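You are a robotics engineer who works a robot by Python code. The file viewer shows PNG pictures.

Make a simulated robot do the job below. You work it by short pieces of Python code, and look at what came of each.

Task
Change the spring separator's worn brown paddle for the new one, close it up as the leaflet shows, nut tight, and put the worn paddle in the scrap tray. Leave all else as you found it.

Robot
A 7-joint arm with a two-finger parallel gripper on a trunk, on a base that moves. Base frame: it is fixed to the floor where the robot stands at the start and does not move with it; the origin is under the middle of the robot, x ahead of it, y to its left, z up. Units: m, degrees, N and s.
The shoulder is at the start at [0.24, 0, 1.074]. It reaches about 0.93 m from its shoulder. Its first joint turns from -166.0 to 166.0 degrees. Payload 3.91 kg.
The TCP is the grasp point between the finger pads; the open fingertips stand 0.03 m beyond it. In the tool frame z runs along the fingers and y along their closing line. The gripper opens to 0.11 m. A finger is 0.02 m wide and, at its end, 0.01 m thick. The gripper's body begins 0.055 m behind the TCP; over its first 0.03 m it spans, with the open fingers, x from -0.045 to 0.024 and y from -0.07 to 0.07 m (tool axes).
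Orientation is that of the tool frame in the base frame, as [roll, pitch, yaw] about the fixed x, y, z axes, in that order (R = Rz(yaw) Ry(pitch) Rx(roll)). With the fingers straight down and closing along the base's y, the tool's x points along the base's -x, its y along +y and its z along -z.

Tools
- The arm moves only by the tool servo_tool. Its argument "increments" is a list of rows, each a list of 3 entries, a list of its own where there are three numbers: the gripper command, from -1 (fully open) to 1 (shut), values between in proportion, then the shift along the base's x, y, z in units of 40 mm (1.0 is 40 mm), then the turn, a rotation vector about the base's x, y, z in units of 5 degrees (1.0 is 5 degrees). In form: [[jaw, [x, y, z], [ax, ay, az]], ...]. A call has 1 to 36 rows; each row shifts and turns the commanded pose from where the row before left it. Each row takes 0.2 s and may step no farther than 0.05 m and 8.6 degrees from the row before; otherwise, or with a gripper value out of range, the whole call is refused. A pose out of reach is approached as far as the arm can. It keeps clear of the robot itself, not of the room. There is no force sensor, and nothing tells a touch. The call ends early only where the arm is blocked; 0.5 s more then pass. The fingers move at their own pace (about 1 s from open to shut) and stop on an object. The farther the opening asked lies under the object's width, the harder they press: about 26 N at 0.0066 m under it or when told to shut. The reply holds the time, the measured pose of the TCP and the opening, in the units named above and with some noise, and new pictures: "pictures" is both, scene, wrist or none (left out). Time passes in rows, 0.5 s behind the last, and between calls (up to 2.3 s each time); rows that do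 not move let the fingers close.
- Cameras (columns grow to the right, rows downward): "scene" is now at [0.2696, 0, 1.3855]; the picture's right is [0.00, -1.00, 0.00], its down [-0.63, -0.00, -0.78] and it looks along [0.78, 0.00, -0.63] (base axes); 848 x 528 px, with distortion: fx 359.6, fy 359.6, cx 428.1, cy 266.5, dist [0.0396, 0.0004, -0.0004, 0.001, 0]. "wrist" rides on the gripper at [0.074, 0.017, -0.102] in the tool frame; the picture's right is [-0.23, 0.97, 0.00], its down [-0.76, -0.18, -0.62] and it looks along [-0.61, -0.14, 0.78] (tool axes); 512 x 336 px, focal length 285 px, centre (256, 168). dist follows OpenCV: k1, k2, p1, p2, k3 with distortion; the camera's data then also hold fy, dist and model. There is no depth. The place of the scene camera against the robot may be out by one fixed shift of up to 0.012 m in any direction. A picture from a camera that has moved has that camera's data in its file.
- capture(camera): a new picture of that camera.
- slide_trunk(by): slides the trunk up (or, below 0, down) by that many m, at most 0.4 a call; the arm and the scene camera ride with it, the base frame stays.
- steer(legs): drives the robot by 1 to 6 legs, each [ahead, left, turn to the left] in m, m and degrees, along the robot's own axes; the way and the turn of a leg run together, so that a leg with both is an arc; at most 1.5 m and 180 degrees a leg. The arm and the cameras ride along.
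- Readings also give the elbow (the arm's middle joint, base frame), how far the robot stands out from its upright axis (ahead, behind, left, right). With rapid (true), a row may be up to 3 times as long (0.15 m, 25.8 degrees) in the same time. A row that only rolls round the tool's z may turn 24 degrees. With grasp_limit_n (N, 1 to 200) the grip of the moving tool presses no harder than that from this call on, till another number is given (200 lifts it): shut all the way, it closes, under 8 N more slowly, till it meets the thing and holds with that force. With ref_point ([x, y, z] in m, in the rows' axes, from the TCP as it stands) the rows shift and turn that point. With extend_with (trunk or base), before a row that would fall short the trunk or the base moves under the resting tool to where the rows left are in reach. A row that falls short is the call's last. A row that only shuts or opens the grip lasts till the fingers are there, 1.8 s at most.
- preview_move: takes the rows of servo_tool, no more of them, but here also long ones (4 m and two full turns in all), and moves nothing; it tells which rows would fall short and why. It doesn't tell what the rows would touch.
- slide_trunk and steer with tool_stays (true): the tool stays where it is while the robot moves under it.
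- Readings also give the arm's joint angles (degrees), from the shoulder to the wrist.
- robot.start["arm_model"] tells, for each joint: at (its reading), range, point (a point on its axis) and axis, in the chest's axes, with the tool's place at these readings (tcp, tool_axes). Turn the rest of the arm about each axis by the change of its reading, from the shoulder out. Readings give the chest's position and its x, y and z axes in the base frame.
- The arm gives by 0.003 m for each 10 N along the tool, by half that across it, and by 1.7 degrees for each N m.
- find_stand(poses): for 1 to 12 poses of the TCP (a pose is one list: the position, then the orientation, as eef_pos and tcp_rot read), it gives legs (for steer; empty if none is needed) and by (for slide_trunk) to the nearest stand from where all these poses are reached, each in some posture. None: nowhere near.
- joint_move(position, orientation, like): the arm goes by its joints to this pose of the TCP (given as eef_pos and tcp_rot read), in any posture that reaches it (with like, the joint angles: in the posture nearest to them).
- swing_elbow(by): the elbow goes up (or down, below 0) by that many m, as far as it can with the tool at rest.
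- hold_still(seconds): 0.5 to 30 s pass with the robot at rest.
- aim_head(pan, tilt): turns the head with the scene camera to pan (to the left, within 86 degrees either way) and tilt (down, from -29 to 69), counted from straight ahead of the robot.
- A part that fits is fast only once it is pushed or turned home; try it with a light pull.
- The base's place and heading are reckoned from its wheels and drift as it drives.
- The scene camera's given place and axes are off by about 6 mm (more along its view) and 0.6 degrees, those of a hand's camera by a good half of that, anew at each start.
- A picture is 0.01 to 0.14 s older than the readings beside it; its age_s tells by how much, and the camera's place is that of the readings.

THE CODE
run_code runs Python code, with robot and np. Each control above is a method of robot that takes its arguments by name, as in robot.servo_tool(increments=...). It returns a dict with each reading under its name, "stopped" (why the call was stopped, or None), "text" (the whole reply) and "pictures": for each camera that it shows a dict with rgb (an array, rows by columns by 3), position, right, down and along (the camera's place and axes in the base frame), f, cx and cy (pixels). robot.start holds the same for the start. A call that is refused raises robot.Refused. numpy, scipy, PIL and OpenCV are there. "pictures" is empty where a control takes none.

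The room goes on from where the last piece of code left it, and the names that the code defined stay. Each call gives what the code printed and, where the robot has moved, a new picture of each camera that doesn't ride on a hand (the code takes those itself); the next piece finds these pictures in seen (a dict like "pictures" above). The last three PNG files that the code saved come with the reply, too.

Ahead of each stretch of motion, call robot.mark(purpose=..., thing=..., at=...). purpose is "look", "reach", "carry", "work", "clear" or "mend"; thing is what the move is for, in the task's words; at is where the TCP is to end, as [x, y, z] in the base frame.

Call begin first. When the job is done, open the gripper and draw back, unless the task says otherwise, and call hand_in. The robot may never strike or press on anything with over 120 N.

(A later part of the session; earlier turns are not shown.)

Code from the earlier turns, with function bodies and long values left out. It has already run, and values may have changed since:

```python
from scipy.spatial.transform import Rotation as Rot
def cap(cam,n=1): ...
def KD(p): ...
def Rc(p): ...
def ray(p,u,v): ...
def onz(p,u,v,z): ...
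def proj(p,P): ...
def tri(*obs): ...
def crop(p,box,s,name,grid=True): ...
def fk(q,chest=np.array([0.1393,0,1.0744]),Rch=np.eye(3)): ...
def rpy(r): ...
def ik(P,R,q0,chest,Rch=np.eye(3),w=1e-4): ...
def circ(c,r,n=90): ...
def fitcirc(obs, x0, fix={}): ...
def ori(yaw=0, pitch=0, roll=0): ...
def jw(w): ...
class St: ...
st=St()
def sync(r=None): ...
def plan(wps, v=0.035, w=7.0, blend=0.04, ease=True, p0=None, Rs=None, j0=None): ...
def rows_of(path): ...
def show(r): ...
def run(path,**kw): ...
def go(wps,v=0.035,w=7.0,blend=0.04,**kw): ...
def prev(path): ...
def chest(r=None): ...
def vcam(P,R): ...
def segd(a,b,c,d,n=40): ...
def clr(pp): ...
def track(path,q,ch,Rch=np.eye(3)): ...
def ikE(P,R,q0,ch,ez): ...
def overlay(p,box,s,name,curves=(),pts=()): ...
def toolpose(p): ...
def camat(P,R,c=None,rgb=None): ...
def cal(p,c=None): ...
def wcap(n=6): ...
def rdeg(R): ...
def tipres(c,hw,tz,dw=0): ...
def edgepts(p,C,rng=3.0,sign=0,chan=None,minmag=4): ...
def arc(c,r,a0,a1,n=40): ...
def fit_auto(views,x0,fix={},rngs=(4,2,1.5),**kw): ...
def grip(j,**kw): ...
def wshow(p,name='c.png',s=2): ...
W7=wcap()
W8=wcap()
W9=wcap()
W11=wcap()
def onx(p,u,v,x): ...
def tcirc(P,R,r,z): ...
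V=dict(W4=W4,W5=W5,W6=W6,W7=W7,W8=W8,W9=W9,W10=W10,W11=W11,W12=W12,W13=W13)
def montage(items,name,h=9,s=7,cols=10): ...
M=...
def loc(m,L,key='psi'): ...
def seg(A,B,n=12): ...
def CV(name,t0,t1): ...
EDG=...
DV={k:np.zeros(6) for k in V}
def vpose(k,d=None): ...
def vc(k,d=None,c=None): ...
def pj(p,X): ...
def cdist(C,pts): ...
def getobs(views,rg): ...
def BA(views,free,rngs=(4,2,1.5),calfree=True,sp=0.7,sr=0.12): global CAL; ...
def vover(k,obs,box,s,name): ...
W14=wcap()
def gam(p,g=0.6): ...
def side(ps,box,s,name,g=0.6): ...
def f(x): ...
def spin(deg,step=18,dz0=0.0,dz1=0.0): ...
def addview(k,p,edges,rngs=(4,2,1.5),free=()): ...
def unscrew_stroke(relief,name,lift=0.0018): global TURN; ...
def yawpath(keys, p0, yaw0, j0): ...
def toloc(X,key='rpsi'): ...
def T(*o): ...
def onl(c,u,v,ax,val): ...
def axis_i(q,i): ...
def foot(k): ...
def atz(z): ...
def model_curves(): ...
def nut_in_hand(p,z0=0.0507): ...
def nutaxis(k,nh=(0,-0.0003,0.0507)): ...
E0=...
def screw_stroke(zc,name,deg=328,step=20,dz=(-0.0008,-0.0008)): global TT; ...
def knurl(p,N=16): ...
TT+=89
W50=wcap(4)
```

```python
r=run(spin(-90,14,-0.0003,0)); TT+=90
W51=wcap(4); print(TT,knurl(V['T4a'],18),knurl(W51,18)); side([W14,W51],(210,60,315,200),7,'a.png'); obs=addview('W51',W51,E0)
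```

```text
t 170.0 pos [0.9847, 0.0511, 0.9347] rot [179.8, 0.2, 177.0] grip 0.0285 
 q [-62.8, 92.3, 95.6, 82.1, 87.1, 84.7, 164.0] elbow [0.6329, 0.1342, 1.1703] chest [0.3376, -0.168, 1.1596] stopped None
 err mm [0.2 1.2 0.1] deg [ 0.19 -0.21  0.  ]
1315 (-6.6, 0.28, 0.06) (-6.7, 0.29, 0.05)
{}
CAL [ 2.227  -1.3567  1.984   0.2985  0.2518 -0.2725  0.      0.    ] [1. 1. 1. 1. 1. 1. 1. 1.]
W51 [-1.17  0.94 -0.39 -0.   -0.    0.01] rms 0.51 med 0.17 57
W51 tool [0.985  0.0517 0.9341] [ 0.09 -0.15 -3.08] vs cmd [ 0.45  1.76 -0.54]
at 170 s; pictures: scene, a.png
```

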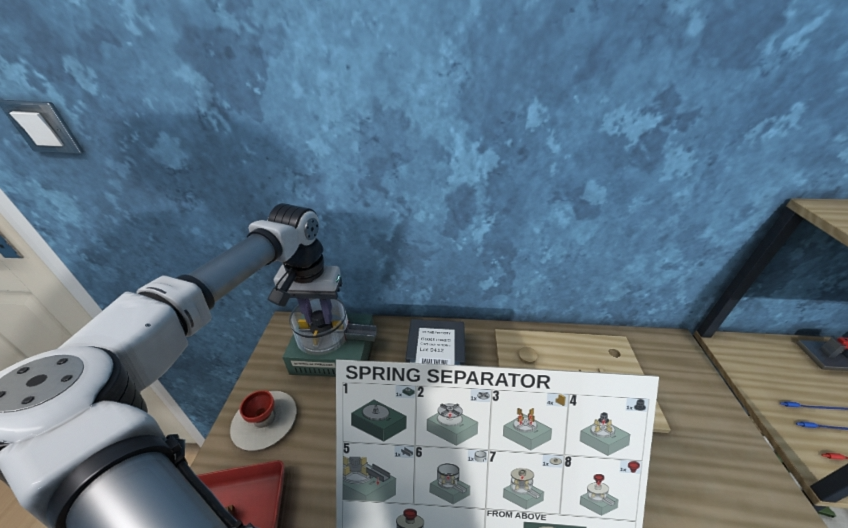

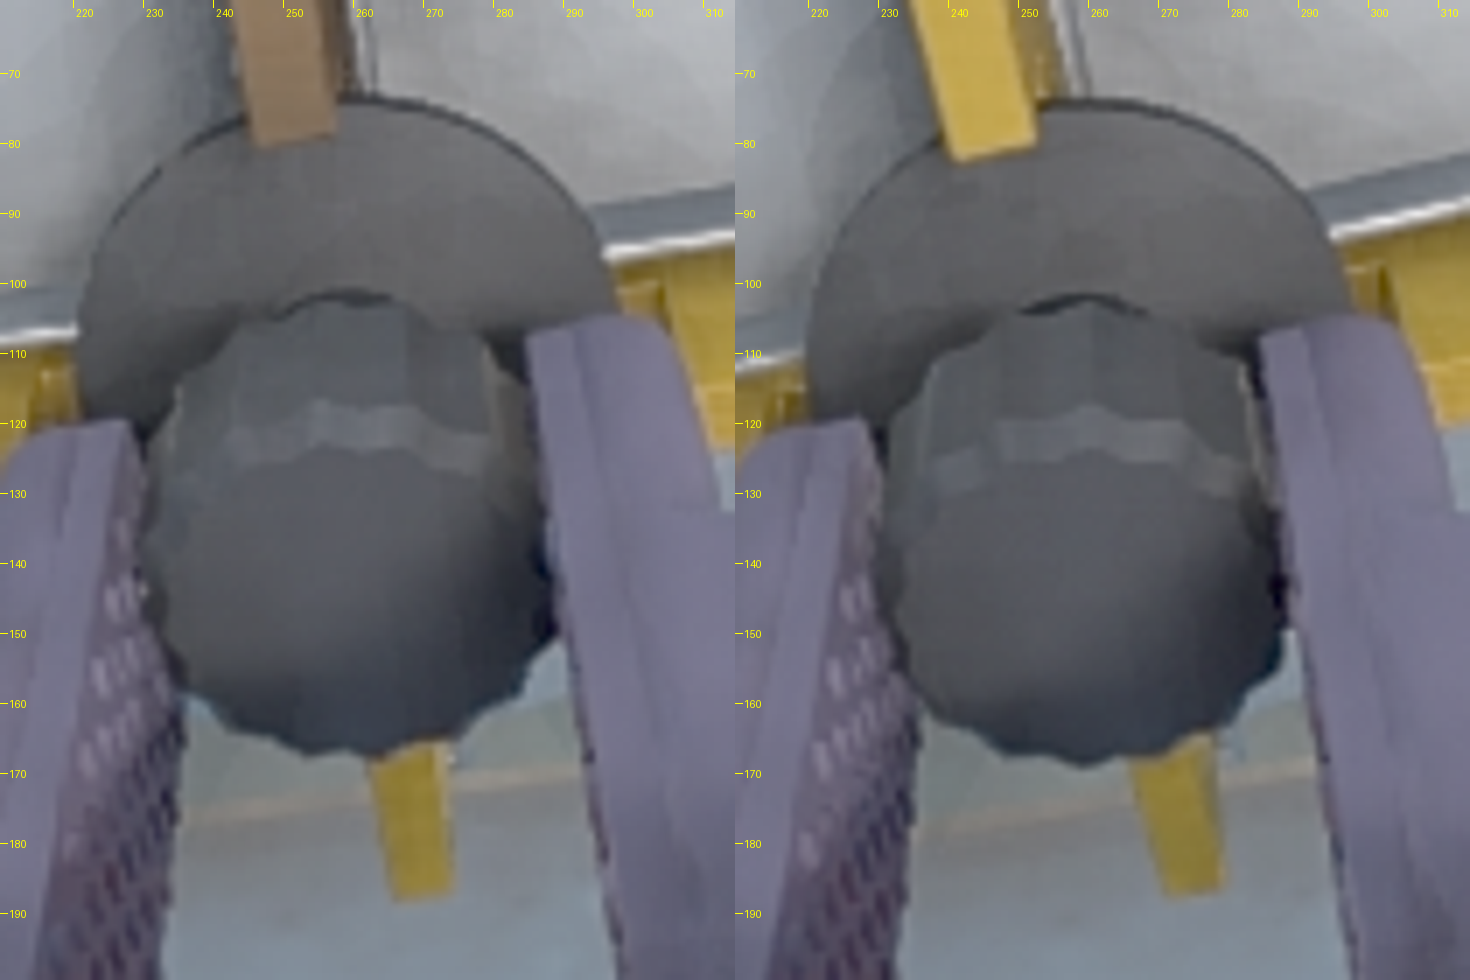

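```python
p=np.array([0.9846,0.0499,0.9348]);back=240
run([(p,st.R,1.0),(p,st.R,jw(0.042))]+[(p,R_,jw(0.042)) for _,R_,_ in spin(back,22)]+[(p,Rot.from_euler('z',back,degrees=True).as_matrix()@st.R,1.0)])
W52=wcap(4)
r=run(spin(-105,12,-0.0004,0)); TT+=105
W53=wcap(4); print(TT,knurl(W52,18),knurl(W53,18)); side([W52,W53],(210,60,315,200),7,'a.png'); wshow(W53,'b.png')
```

```text
t 174.6 pos [0.9858, 0.0528, 0.9343] rot [179.7, 0.0, 57.2] grip 0.0285 
 q [-62.3, 95.9, 100.2, 81.9, 82.5, 80.5, -75.5] elbow [0.6361, 0.133, 1.192] chest [0.3385, -0.1687, 1.1625] stopped None
 err mm [ 1.2  2.9 -0.5] deg [-0.16 -0.25  0.2 ]
t 177.3 pos [0.9855, 0.0508, 0.9345] rot [179.6, 0.0, -47.9] grip 0.0287 
 q [-62.3, 93.9, 97.9, 81.6, 84.7, 83.0, 29.2] elbow [0.6379, 0.1326, 1.1814] chest [0.3386, -0.1689, 1.1625] stopped None
 err mm [0.9 0.9 0.1] deg [-0.27  0.3   0.1 ]
1420 (3.2, 0.02, 0.08) (-5.6, 0.02, 0.03)
cam-derived [0.9868 0.05   0.9339] [  0.06   0.46 132.21]  vs cmd mm [ 2.2  0.1 -0.5]
at 177 s; pictures: scene, a.png, b.png
```

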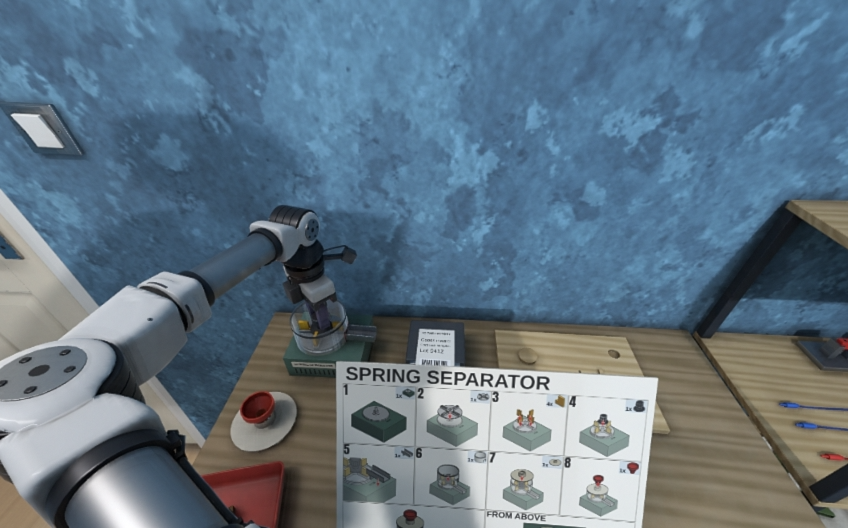

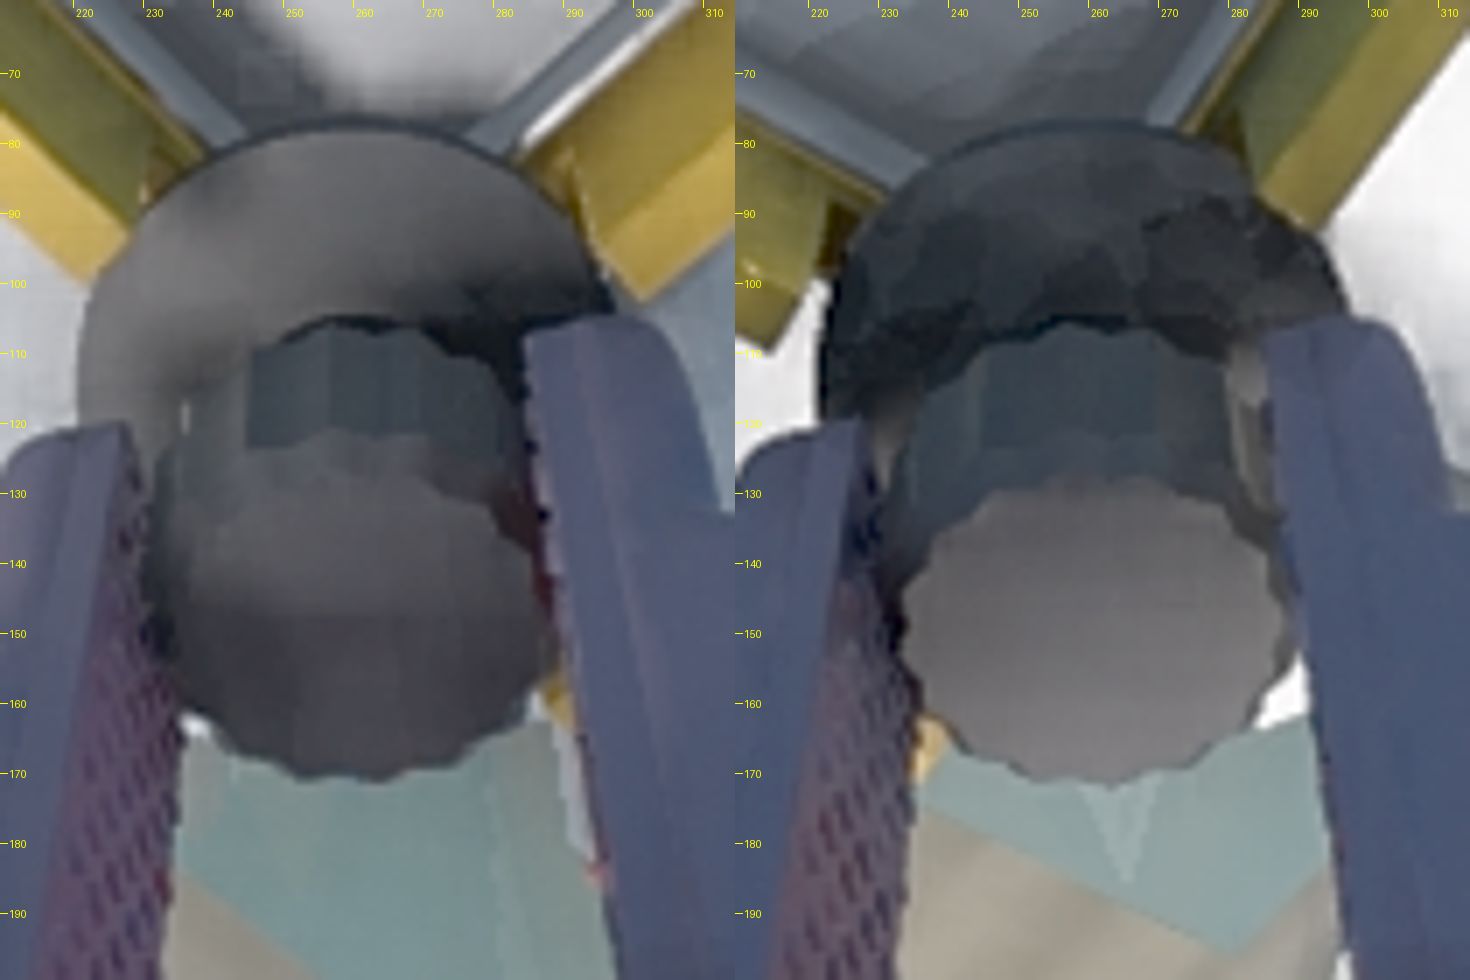

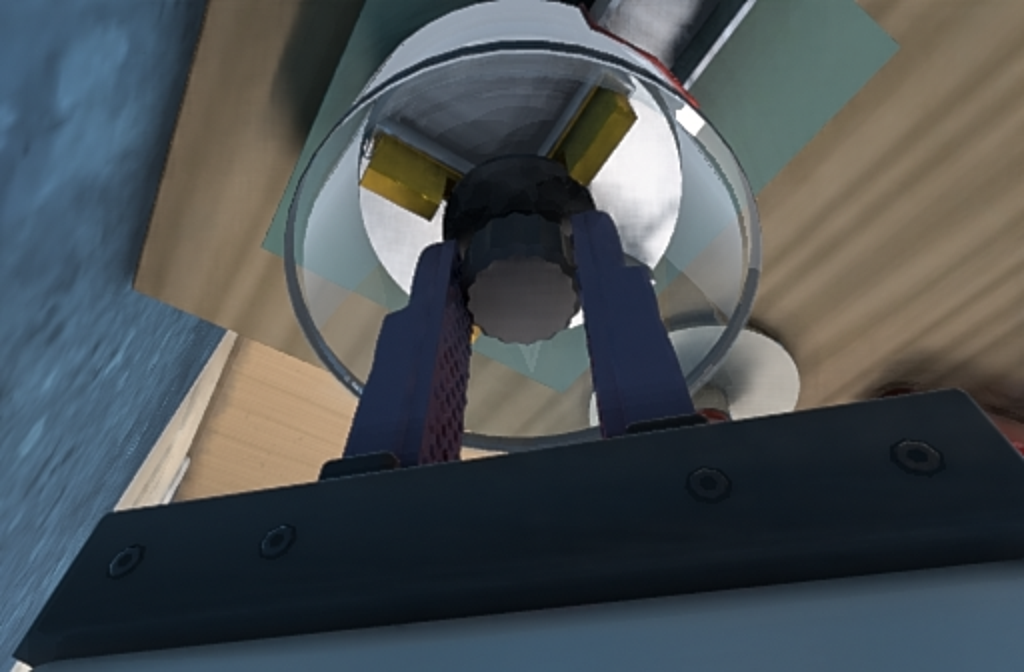

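```python
def knurl(p,N=18,x0=-0.0015):
    c=camat(np.zeros(3),np.eye(3),None,p['rgb']);z=0.0175
    pts=edgepts(c,arc((x0,0,z),0.0148,135,228,100),2.5,minmag=5)
    Q=np.array([onz(c,*uv,z) for uv in pts])-[x0,0,0];th=np.arctan2(Q[:,1],Q[:,0]);rr=np.hypot(Q[:,0],Q[:,1])*1e3
    A=np.c_[np.ones_like(th),np.cos(th),np.sin(th),np.cos(N*th),np.sin(N*th)];w=np.ones(len(th))
    for _ in range(5):
        x=np.linalg.lstsq(A*w[:,None],rr*w,rcond=None)[0];e=rr-A@x;w=1/np.sqrt(1+(e/0.15)**2)
    return round(float(np.degrees(np.arctan2(x[4],x[3]))/N),1),round(float(np.hypot(x[3],x[4])),2),round(float(np.median(abs(e))),2)
r=run(spin(-50,10)); TT+=50
W54=wcap(4); print(TT,knurl(W52),knurl(W53),knurl(W54)); side([W53,W54],(210,60,315,200),7,'a.png'); wshow(W54,'b.png')
```

```text
t 178.9 pos [0.9851, 0.0501, 0.9346] rot [179.8, 0.1, -96.6] grip 0.0287 
 q [-62.4, 93.3, 97.2, 81.8, 85.7, 83.6, 77.7] elbow [0.6363, 0.134, 1.1795] chest [0.3384, -0.1688, 1.1625] stopped None
 err mm [0.5 0.2 0.2] deg [0.12 0.19 1.4 ]
1470 (6.4, 0.24, 0.04) (6.1, 0.11, 0.08) (2.2, 0.43, 0.12)
cam-derived [0.9848 0.0502 0.9332] [ 0.28  0.13 83.43]  vs cmd mm [ 0.2  0.3 -1.2]
at 179 s; pictures: scene, a.png, b.png
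```

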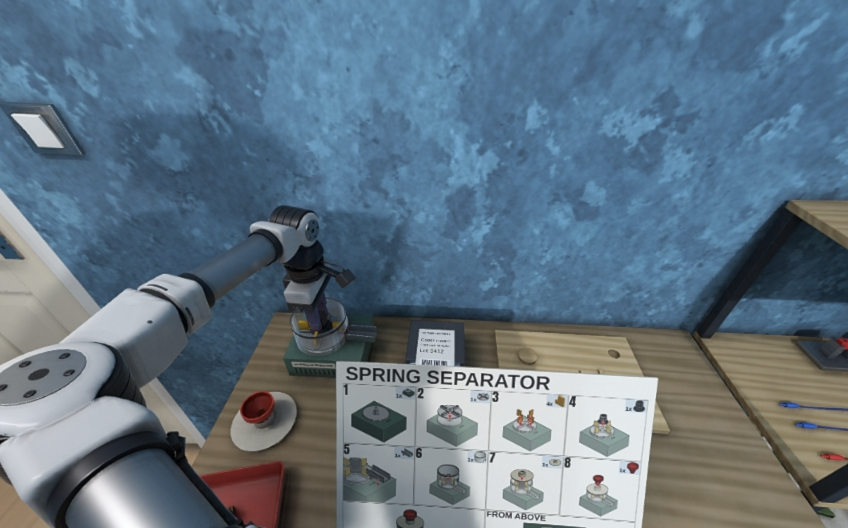

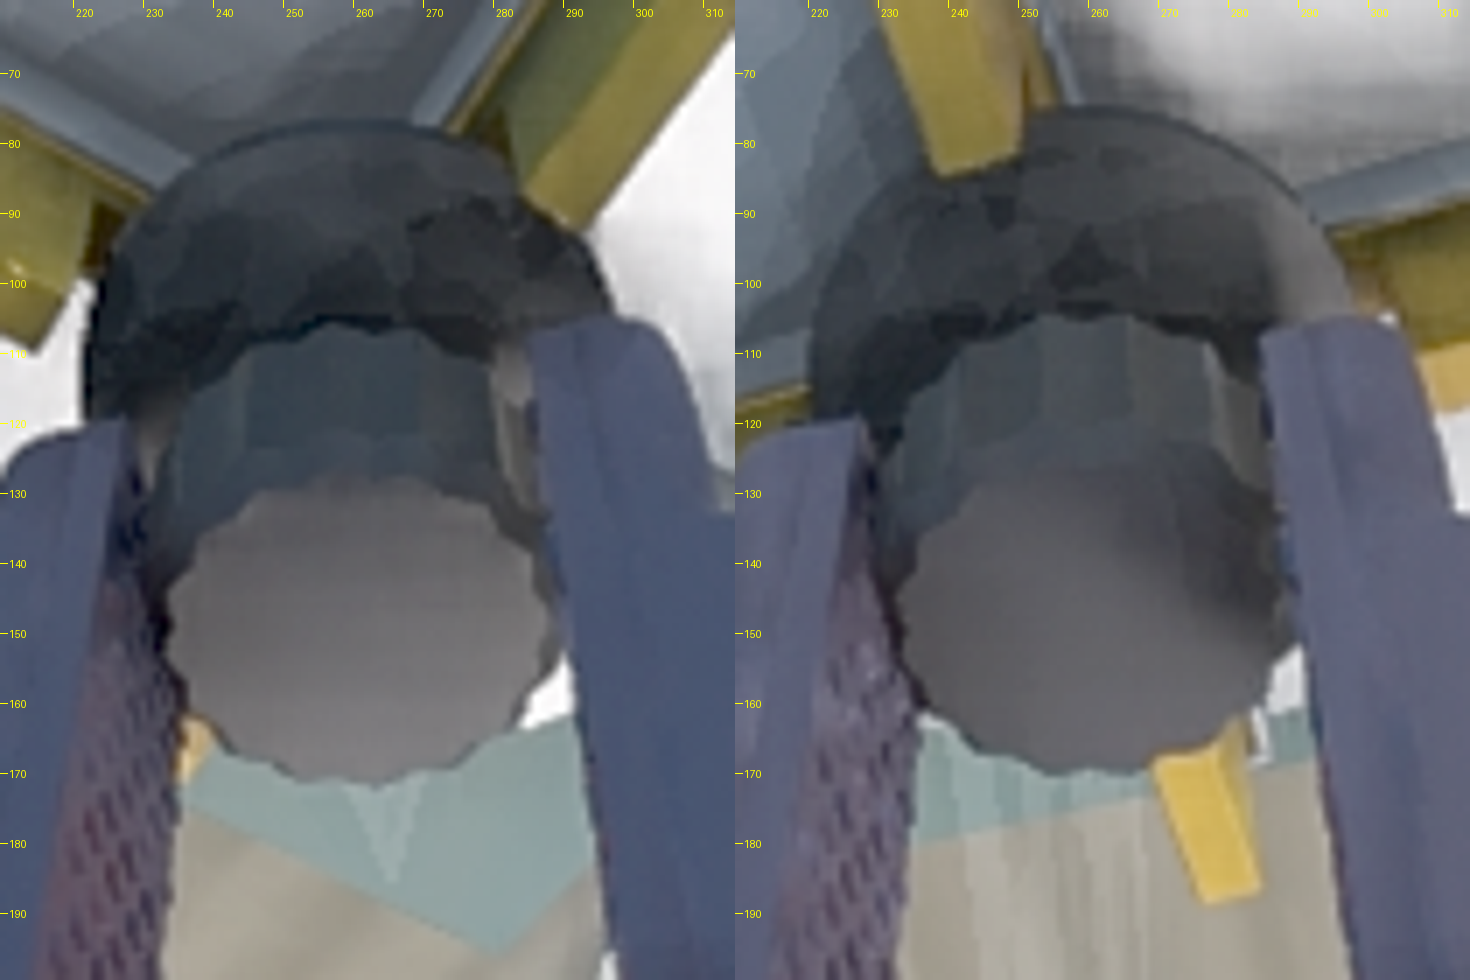

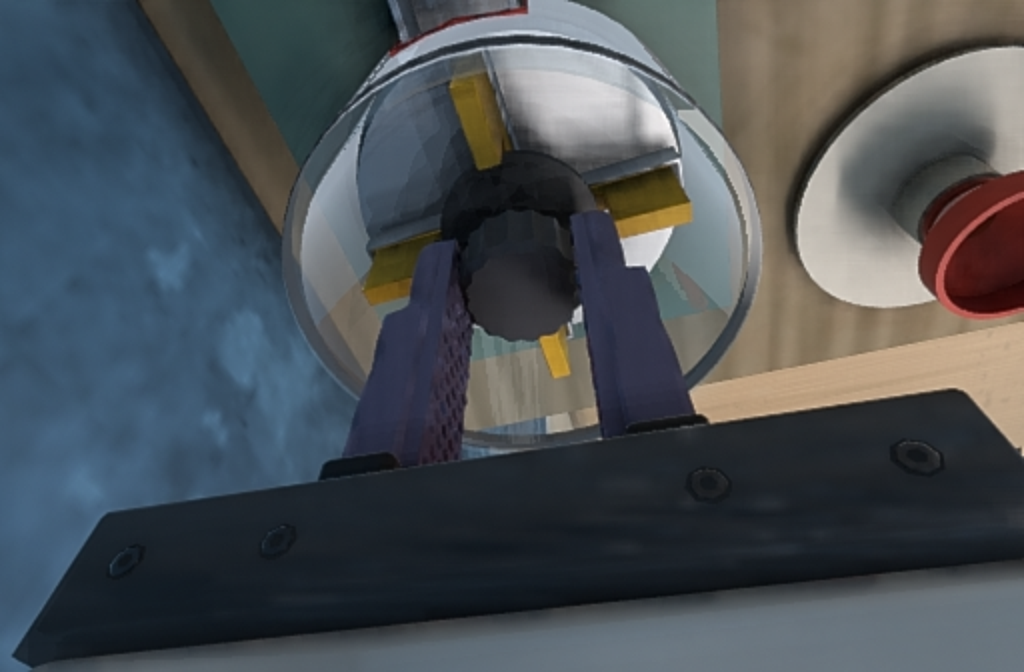

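```python
r=run(spin(-31,10))
W55=wcap(4); print(knurl(W54,16,-0.001),knurl(W55,16,-0.001),knurl(W54,18,-0.001),knurl(W55,18,-0.001)); side([W54,W55],(210,60,315,200),7,'a.png'); wshow(W55,'b.png')
```

```text
t 180.4 pos [0.9853, 0.0517, 0.9336] rot [179.9, -0.2, -127.7] grip 0.0283 
 q [-62.5, 92.9, 96.7, 81.5, 86.0, 84.0, 109.1] elbow [0.6362, 0.135, 1.1785] chest [0.3385, -0.1687, 1.1625] stopped None
 err mm [ 0.7  1.8 -0.8] deg [-0.09  0.2   1.3 ]
(2.1, 0.34, 0.09) (-6.5, 0.41, 0.06) (2.1, 0.34, 0.06) (-4.8, 0.3, 0.14)
cam-derived [0.9847 0.0518 0.9335] [ 0.07  0.22 52.28]  vs cmd mm [ 0.1  1.9 -0.9]
at 180 s; pictures: scene, a.png, b.png
```

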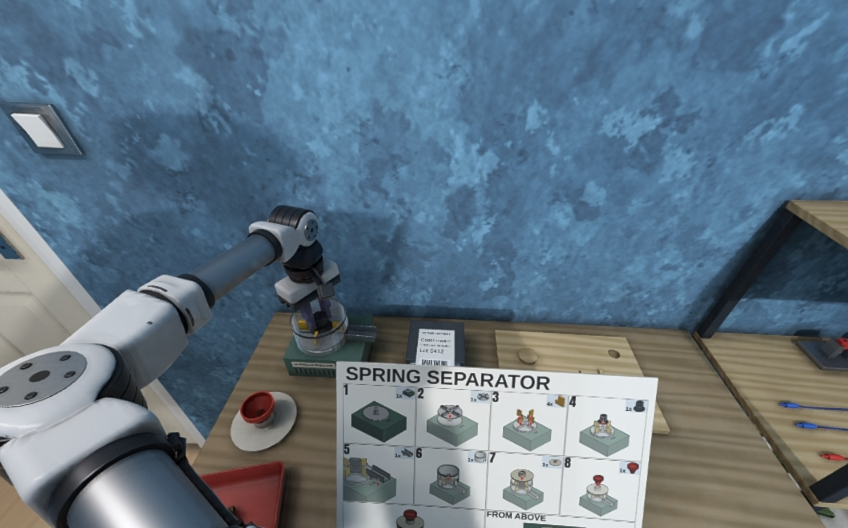

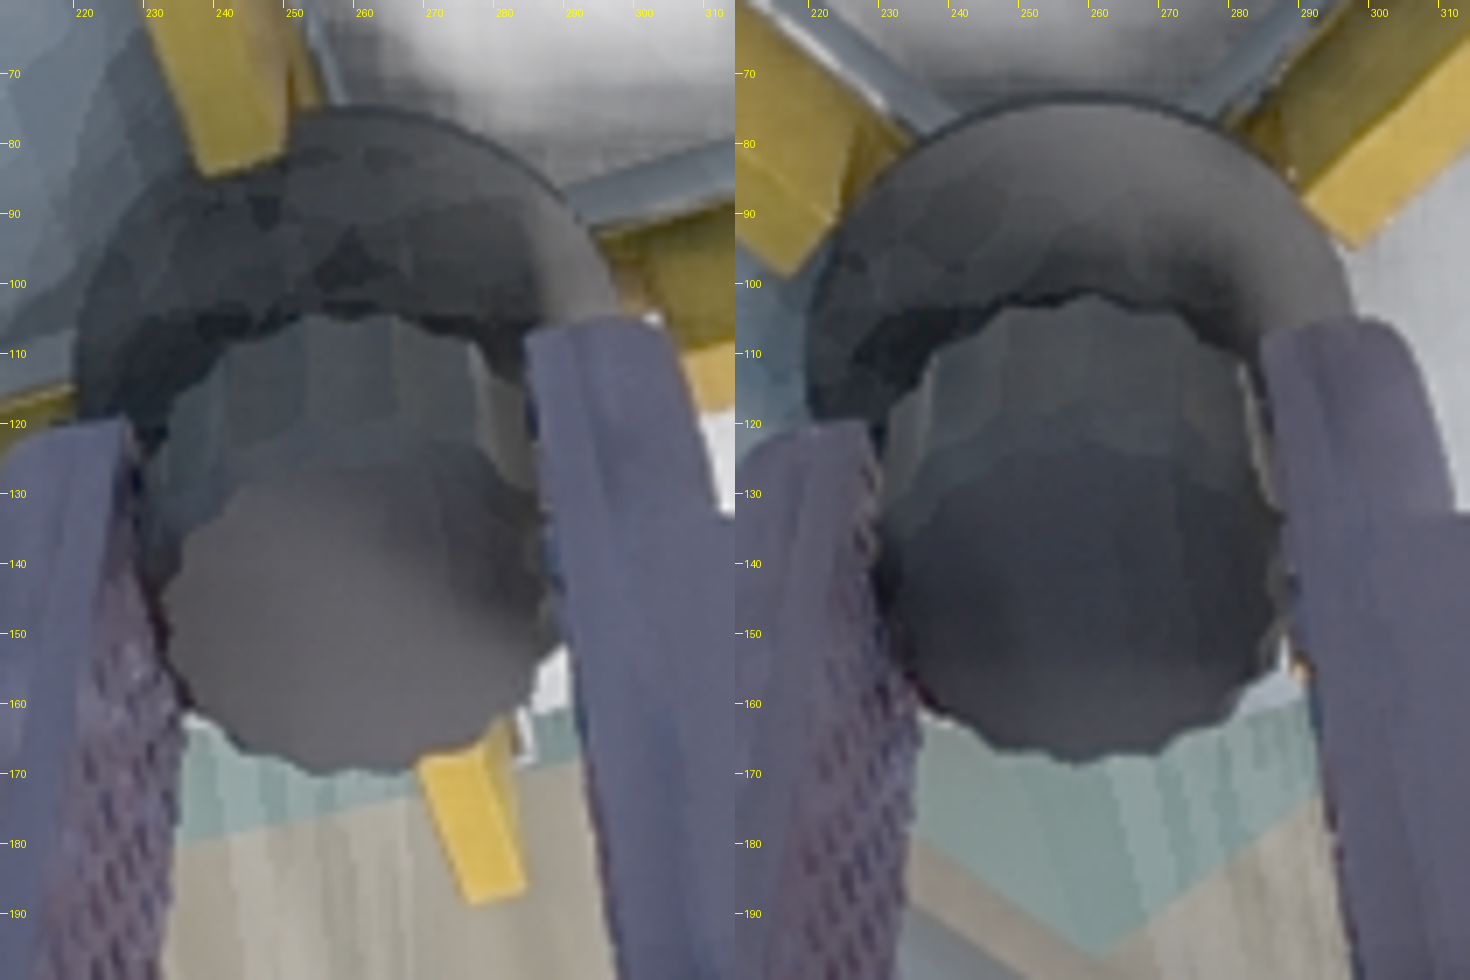

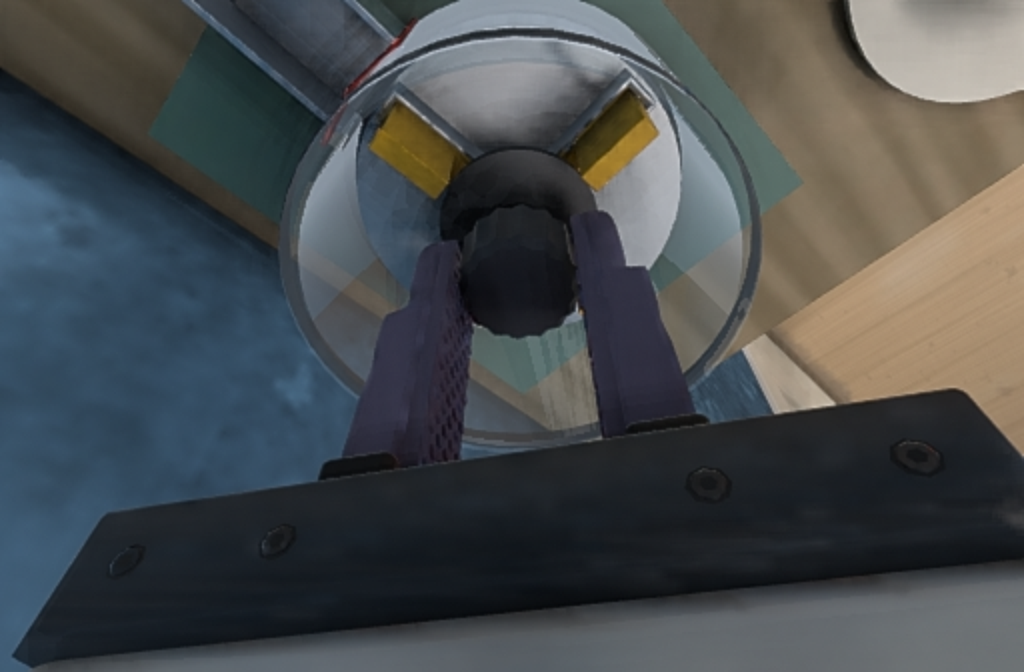

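```python
robot.mark(purpose='clear',thing='nut',at=[0.975,0.055,0.99])
r=grip(jw(0.044))
r=go([((st.p[0],st.p[1],0.965),ori(35)),((0.972,0.056,0.995),ori(8),jw(0.075))],v=0.025,w=8,blend=0.02)
W56=wcap(); obs=addview('W56',W56,[('rt',-.055,-.025),('rt',.025,.06),('bt',-.093,-.078),('lt',-.055,-.02),('ft',-.09,-.05)]); wshow(W56,'b.png',3)
overlay(vc('W56'),(160,0,350,185),6,'a.png',model_curves()+[circ((M['cx'],M['cy'],0.9215),0.054),circ((M['cx'],M['cy'],M['nz']),M['nr'])])
```

```text
t 181.2 pos [0.9861, 0.0514, 0.9344] rot [179.9, -0.3, -128.7] grip 0.0446 
 q [-62.3, 92.9, 96.7, 81.4, 86.0, 84.0, 110.0] elbow [0.6371, 0.1332, 1.1781] chest [0.3386, -0.1687, 1.1625] stopped None
 err mm [1.5 1.5 0. ] deg [-0.17  0.27  0.3 ]
t 183.1 pos [0.9716, 0.0579, 0.9943] rot [180.0, 0.1, -171.8] grip 0.0747 
 q [-65.3, 96.7, 91.8, 84.2, 83.2, 88.8, 153.0] elbow [0.6199, 0.1413, 1.2008] chest [0.3386, -0.1687, 1.1625] stopped None
 err mm [-0.4  1.9 -0.7] deg [ 0.01 -0.1   0.2 ]
{}
CAL [ 2.227  -1.3567  1.984   0.2985  0.2518 -0.2725  0.      0.    ] [1. 1. 1. 1. 1. 1. 1. 1.]
W56 [-0.44  0.62  0.26  0.02  0.01 -0.03] rms 0.28 med 0.12 41
W56 tool [0.9723 0.0589 0.9941] [ 0.   -0.04  8.17] vs cmd [ 0.25  2.86 -0.87]
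cam-derived [0.9727 0.0582 0.9939] [-0.02 -0.05  8.2 ]  vs cmd mm [ 0.7  2.2 -1.1]
at 183 s; pictures: scene, b.png, a.png
```

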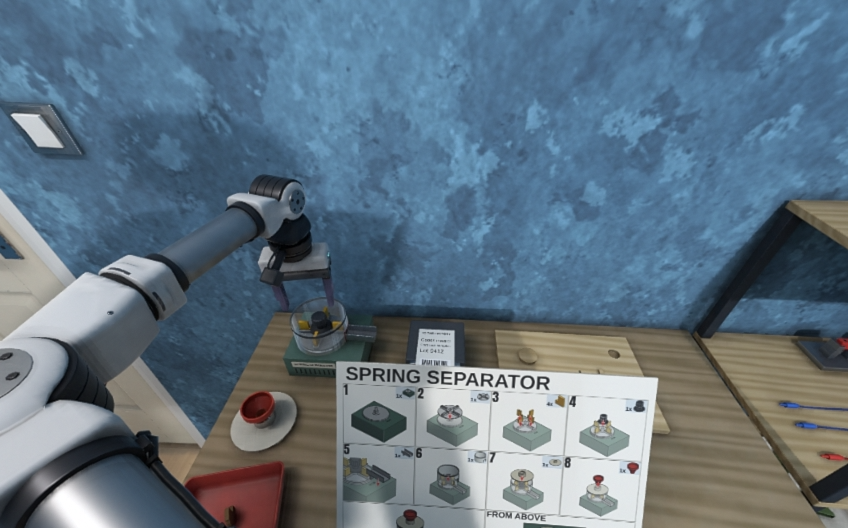

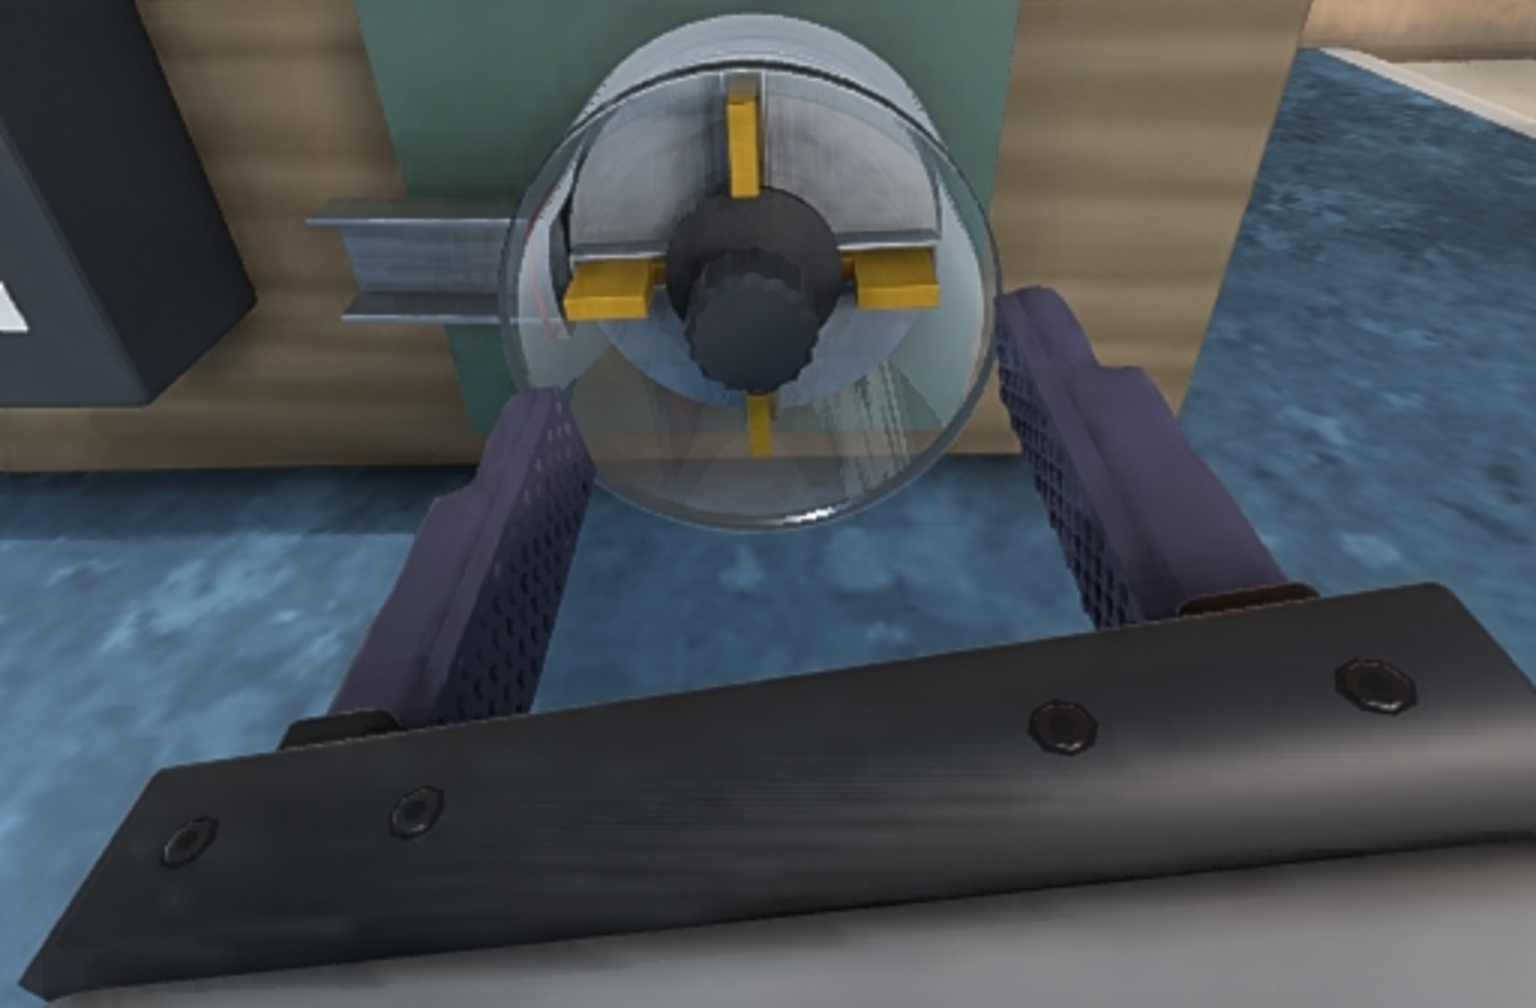

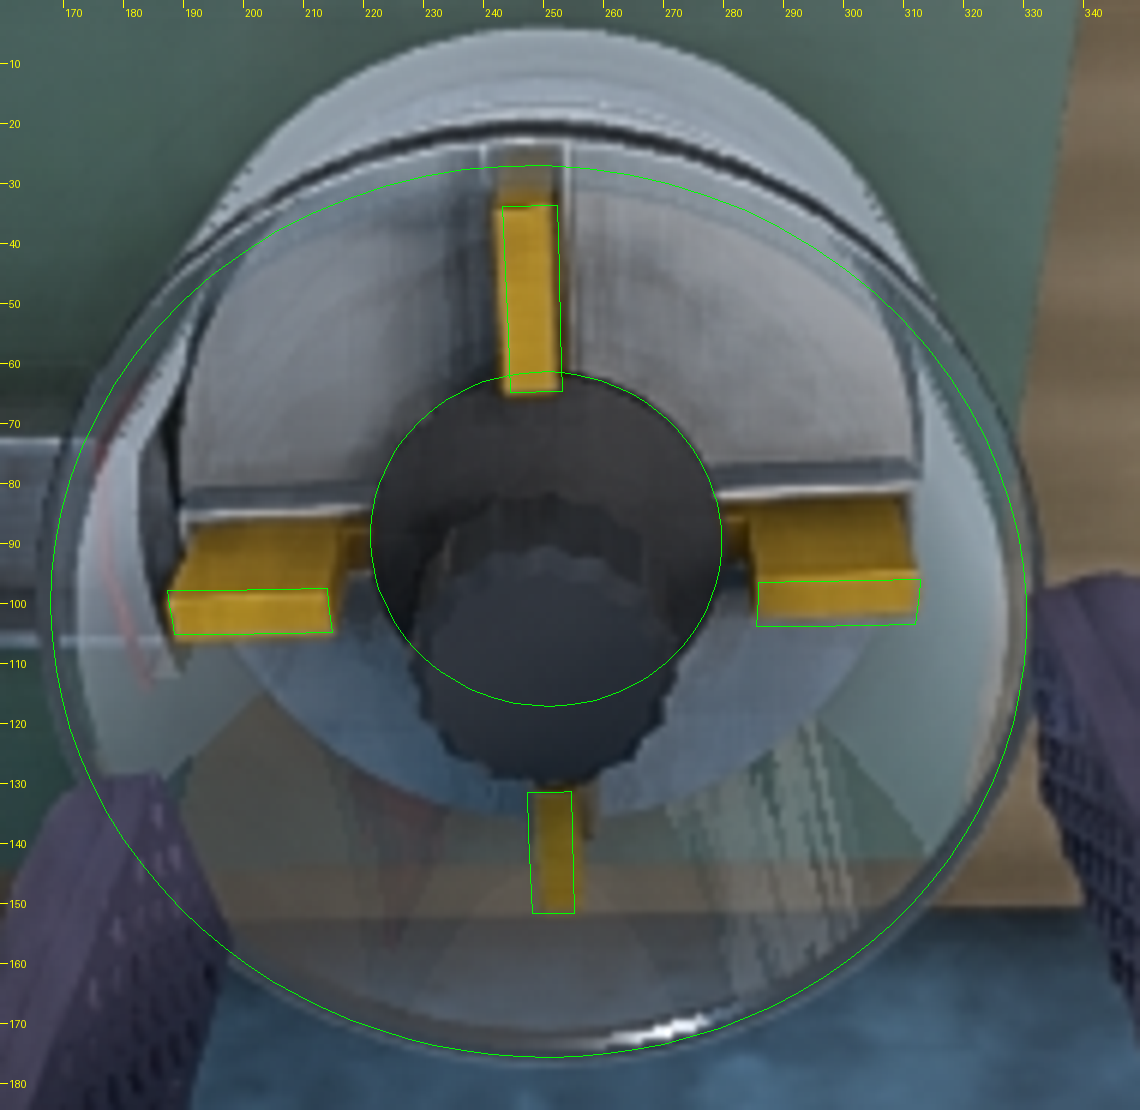

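```python
robot.mark(purpose='reach',thing='lid with funnel',at=[0.825,0.136,0.862])
r=go([((0.84,0.128,0.975),ori(8),jw(0.08)),((0.8247,0.1345,0.915),),((0.8247,0.1345,0.8628),)],v=0.03,blend=0.035)
W57=wcap(); wshow(W57,'b.png')
def lid_in_hand(p,arcs_l=[(50,95),(265,310)],z_l=0.0552,z_f=0.0055):
    c=camat(np.zeros(3),np.eye(3),None,p['rgb'])
    xl,e,_=fit_auto([(c,[(45,85),(-85,-40)])],[0,0,z_l,M['lr']],{3:M['lr']},rngs=(5,2,1.5))
    xf,e2,_=fit_auto([(c,[(125,235)])],[0,0,z_f,M['fr']],{2:z_f+xl[2]-z_l,3:M['fr']},rngs=(5,2,1.5),chan=(1,-.5,-.5))
    return (xl[:3]*1e3).round(1),round(e,2),(xf[:3]*1e3).round(1),round(e2,2)
for p in (W7,W8,W9,W11,W57): print(lid_in_hand(p))
```

```text
t 185.9 pos [0.8248, 0.1355, 0.8619] rot [180.0, 0.0, -171.8] grip 0.0799 
 q [-89.6, 87.3, 102.2, 103.4, 95.6, 78.8, 157.1] elbow [0.4731, 0.1949, 1.1416] chest [0.338, -0.1682, 1.1633] stopped None
 err mm [ 0.1  1.  -0.9] deg [0.  0.  0.2]
cam-derived [0.8247 0.1358 0.8615] [0.1  0.13 8.39]  vs cmd mm [-0.   1.3 -1.3]
(array([ 1.1, -0.4, 55.4]), 0.16, array([ 1. , -0.3,  5.7]), 0.17)
(array([ 1.1, -0.4, 55.4]), 0.17, array([ 1. , -0.3,  5.7]), 0.18)
(array([ 1.1, -0.4, 55.4]), 0.17, array([ 0.9, -0.6,  5.7]), 0.26)
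(array([ 1. , -0.4, 54.1]), 0.15, array([ 2.1, -0.4,  4.4]), 1.19)
(array([ 0.2,  0.3, 54.7]), 0.15, array([0.4, 0. , 5. ]), 0.19)
at 186 s; pictures: scene, b.png
```

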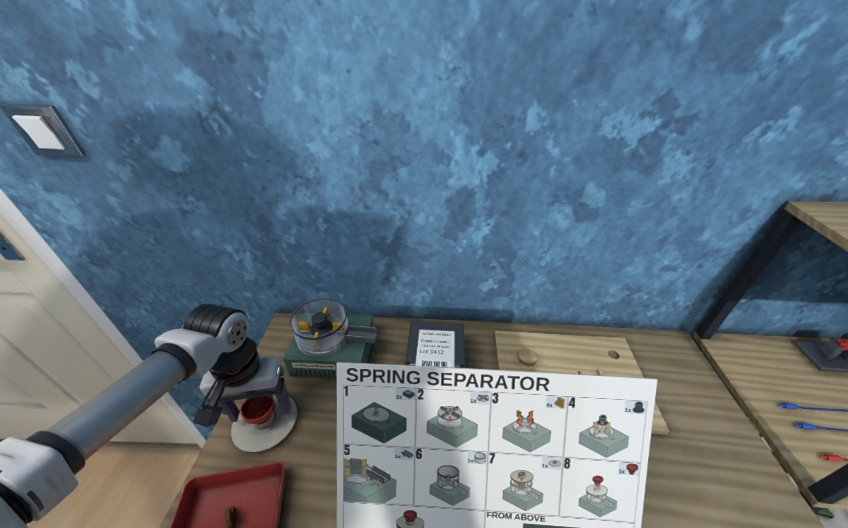

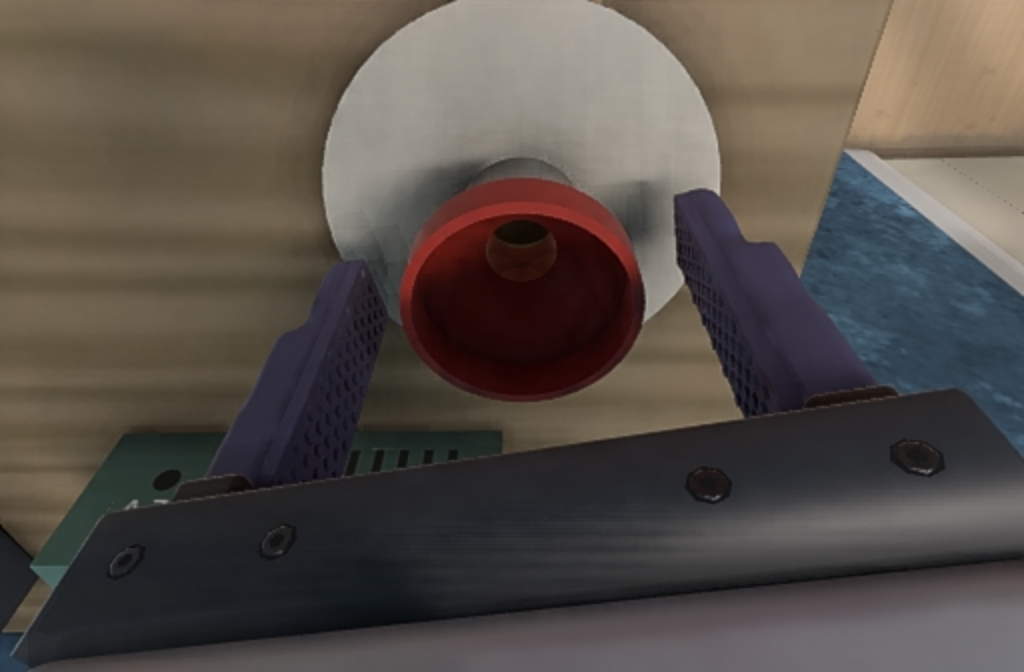

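```python
r=grip(1.0)
robot.mark(purpose='carry',thing='lid with funnel',at=[0.9854,0.0511,0.98])
r=go([((st.p[0],st.p[1],1.012),),((0.9847,0.0493,1.02),),((0.9847,0.0493,0.993),)],v=0.022,blend=0.03)
W58=wcap(); E_L=[('rt',-.045,-.025),('rt',.025,.06),('bt',-.093,-.08),('lt',-.045,-.022)]
obs=addview('W58',W58,E_L); lh=lid_in_hand(W58);print(lh)
def lidpos(k,lh): 
    P,R=vpose(k);X=P+R@(lh*1e-3);return ((X-[M['cx'],M['cy'],0])*1e3).round(2)
print('now',lidpos('W58',lh[0]))
V['W7x']=W7;DV['W7x']=np.zeros(6);EDG['W7x']=E_L;BA(['W7x'],[],calfree=False,sp=1.5,sr=0.15);print('seated before',lidpos('W7x',lid_in_hand(W7)[0]))
vover('W58',obs,(80,0,420,230),4,'b.png')
```

```text
t 187.3 pos [0.8248, 0.1356, 0.862] rot [180.0, 0.0, -171.8] grip 0.054 
 q [-89.6, 87.3, 102.2, 103.4, 95.5, 78.8, 157.1] elbow [0.4731, 0.1949, 1.1416] chest [0.338, -0.1682, 1.1633] stopped None
 err mm [ 0.1  1.1 -0.8] deg [0.  0.  0.2]
t 191.5 pos [0.985, 0.0495, 0.9916] rot [180.0, 0.0, -171.8] grip 0.054 
 q [-62.8, 97.4, 92.3, 81.6, 82.4, 88.9, 153.1] elbow [0.6318, 0.1325, 1.1973] chest [0.3383, -0.1681, 1.1548] stopped None
 err mm [ 0.3  0.2 -1.4] deg [0.  0.  0.2]
{}
CAL [ 2.227  -1.3567  1.984   0.2985  0.2518 -0.2725  0.      0.    ] [1. 1. 1. 1. 1. 1. 1. 1.]
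W58 [ 0.28 -0.07 -0.59  0.    0.    0.03] rms 0.31 med 0.13 36
W58 tool [0.9854 0.0505 0.9917] [0.07 0.07 8.15] vs cmd [ 0.75  1.21 -1.29]
(array([ 0.3, -0.2, 54.9]), 0.17, array([ 0.2, -0.2,  5.2]), 0.17)
now [ -0.34  -0.81 936.81]
{}
CAL [ 2.227  -1.3567  1.984   0.2985  0.2518 -0.2725  0.      0.    ] [1. 1. 1. 1. 1. 1. 1. 1.]
W7x [0.27 0.35 0.25 0.01 0.01 0.05] rms 0.2 med 0.11 37
seated before [  0.09  -0.45 925.5 ]
at 191 s; pictures: scene, b.png
```

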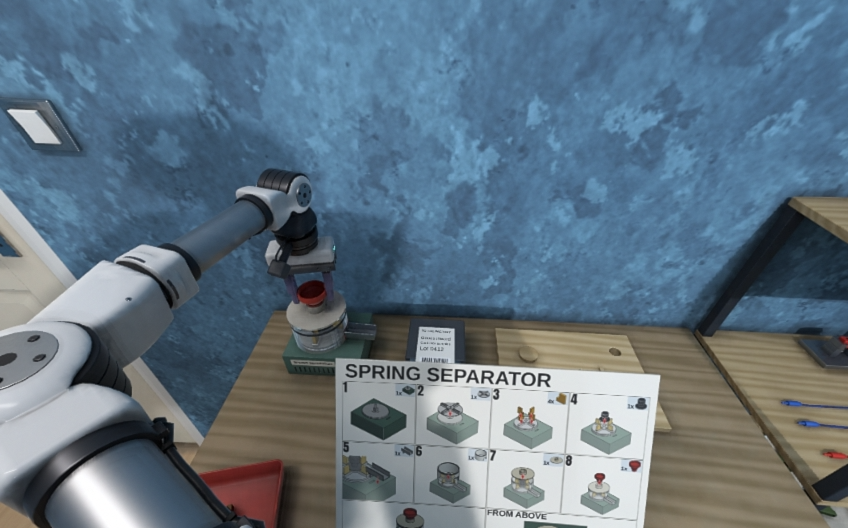

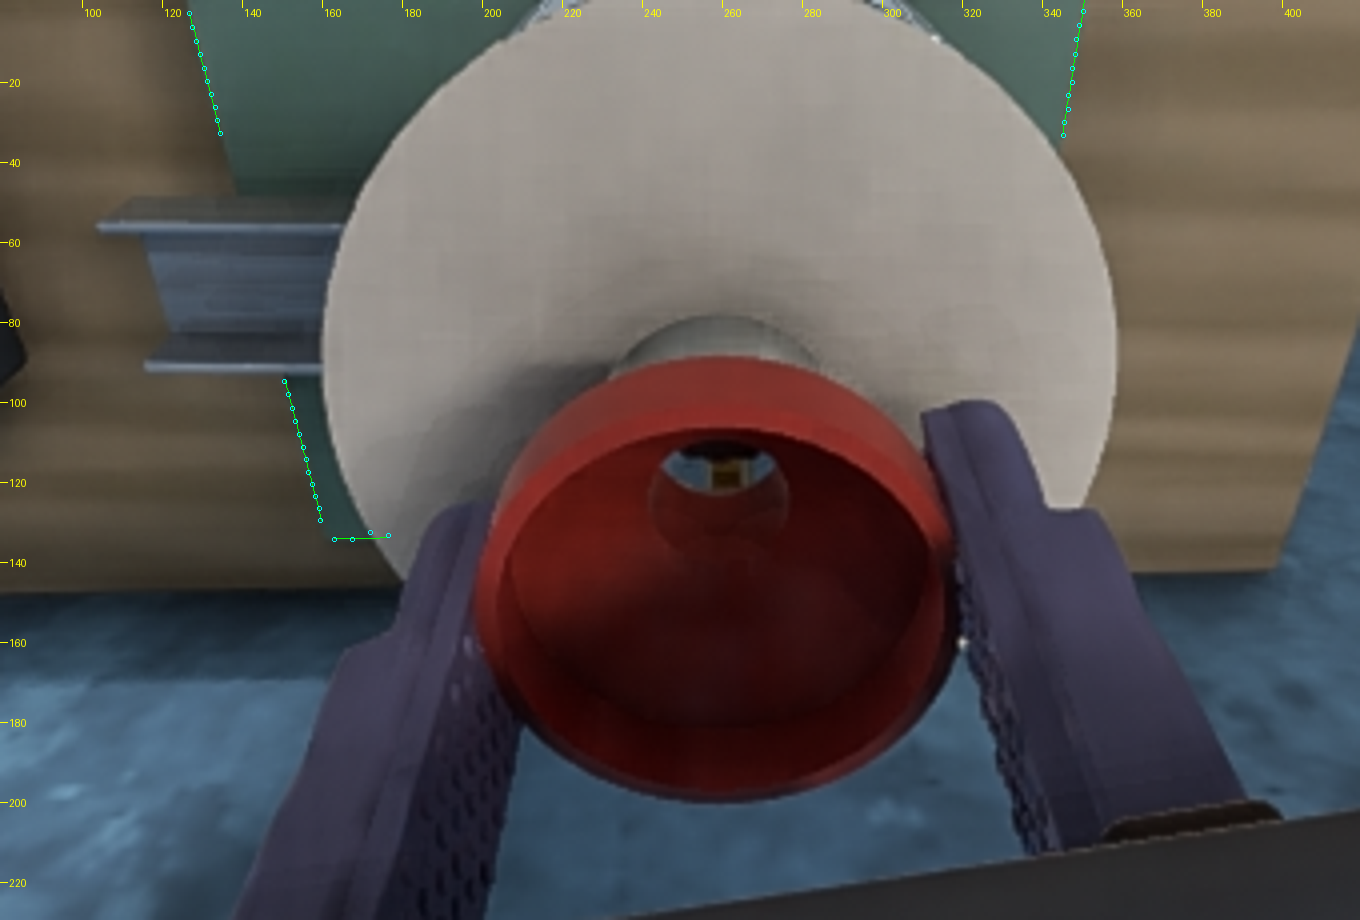

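```python
robot.mark(purpose='work',thing='lid with funnel',at=[0.9854,0.0511,0.98])
b=st.p+[0.0003,0.0003,0]
r=run([(np.r_[b[:2],z],st.R,1.0) for z in (0.9915,0.989,0.986,0.9835,0.9812,0.9795)])
W59=wcap(); obs=addview('W59',W59,E_L); lh=lid_in_hand(W59);print(lh,'now',lidpos('W59',lh[0]))
side([W7,W59],(80,0,280,170),4,'a.png',1.0)
```

```text
t 192.8 pos [0.9862, 0.0517, 0.981] rot [180.0, 0.0, -171.8] grip 0.054 
 q [-62.7, 96.5, 93.0, 81.6, 83.1, 88.0, 153.2] elbow [0.6337, 0.1355, 1.1958] chest [0.3379, -0.1682, 1.155] stopped None
 err mm [1.2 2.1 1.5] deg [0.  0.  0.2]
{}
CAL [ 2.227  -1.3567  1.984   0.2985  0.2518 -0.2725  0.      0.    ] [1. 1. 1. 1. 1. 1. 1. 1.]
W59 [ 0.34  0.86 -0.76  0.02  0.01  0.07] rms 0.16 med 0.12 37
W59 tool [0.9855 0.0514 0.9803] [0.08 0.06 8.22] vs cmd [0.53 1.76 0.76]
(array([ 0.3, -0.2, 54.9]), 0.15, array([ 0.2, -0.3,  5.2]), 0.16) now [ -0.25   0.06 925.36]
at 193 s; pictures: scene, a.png
```

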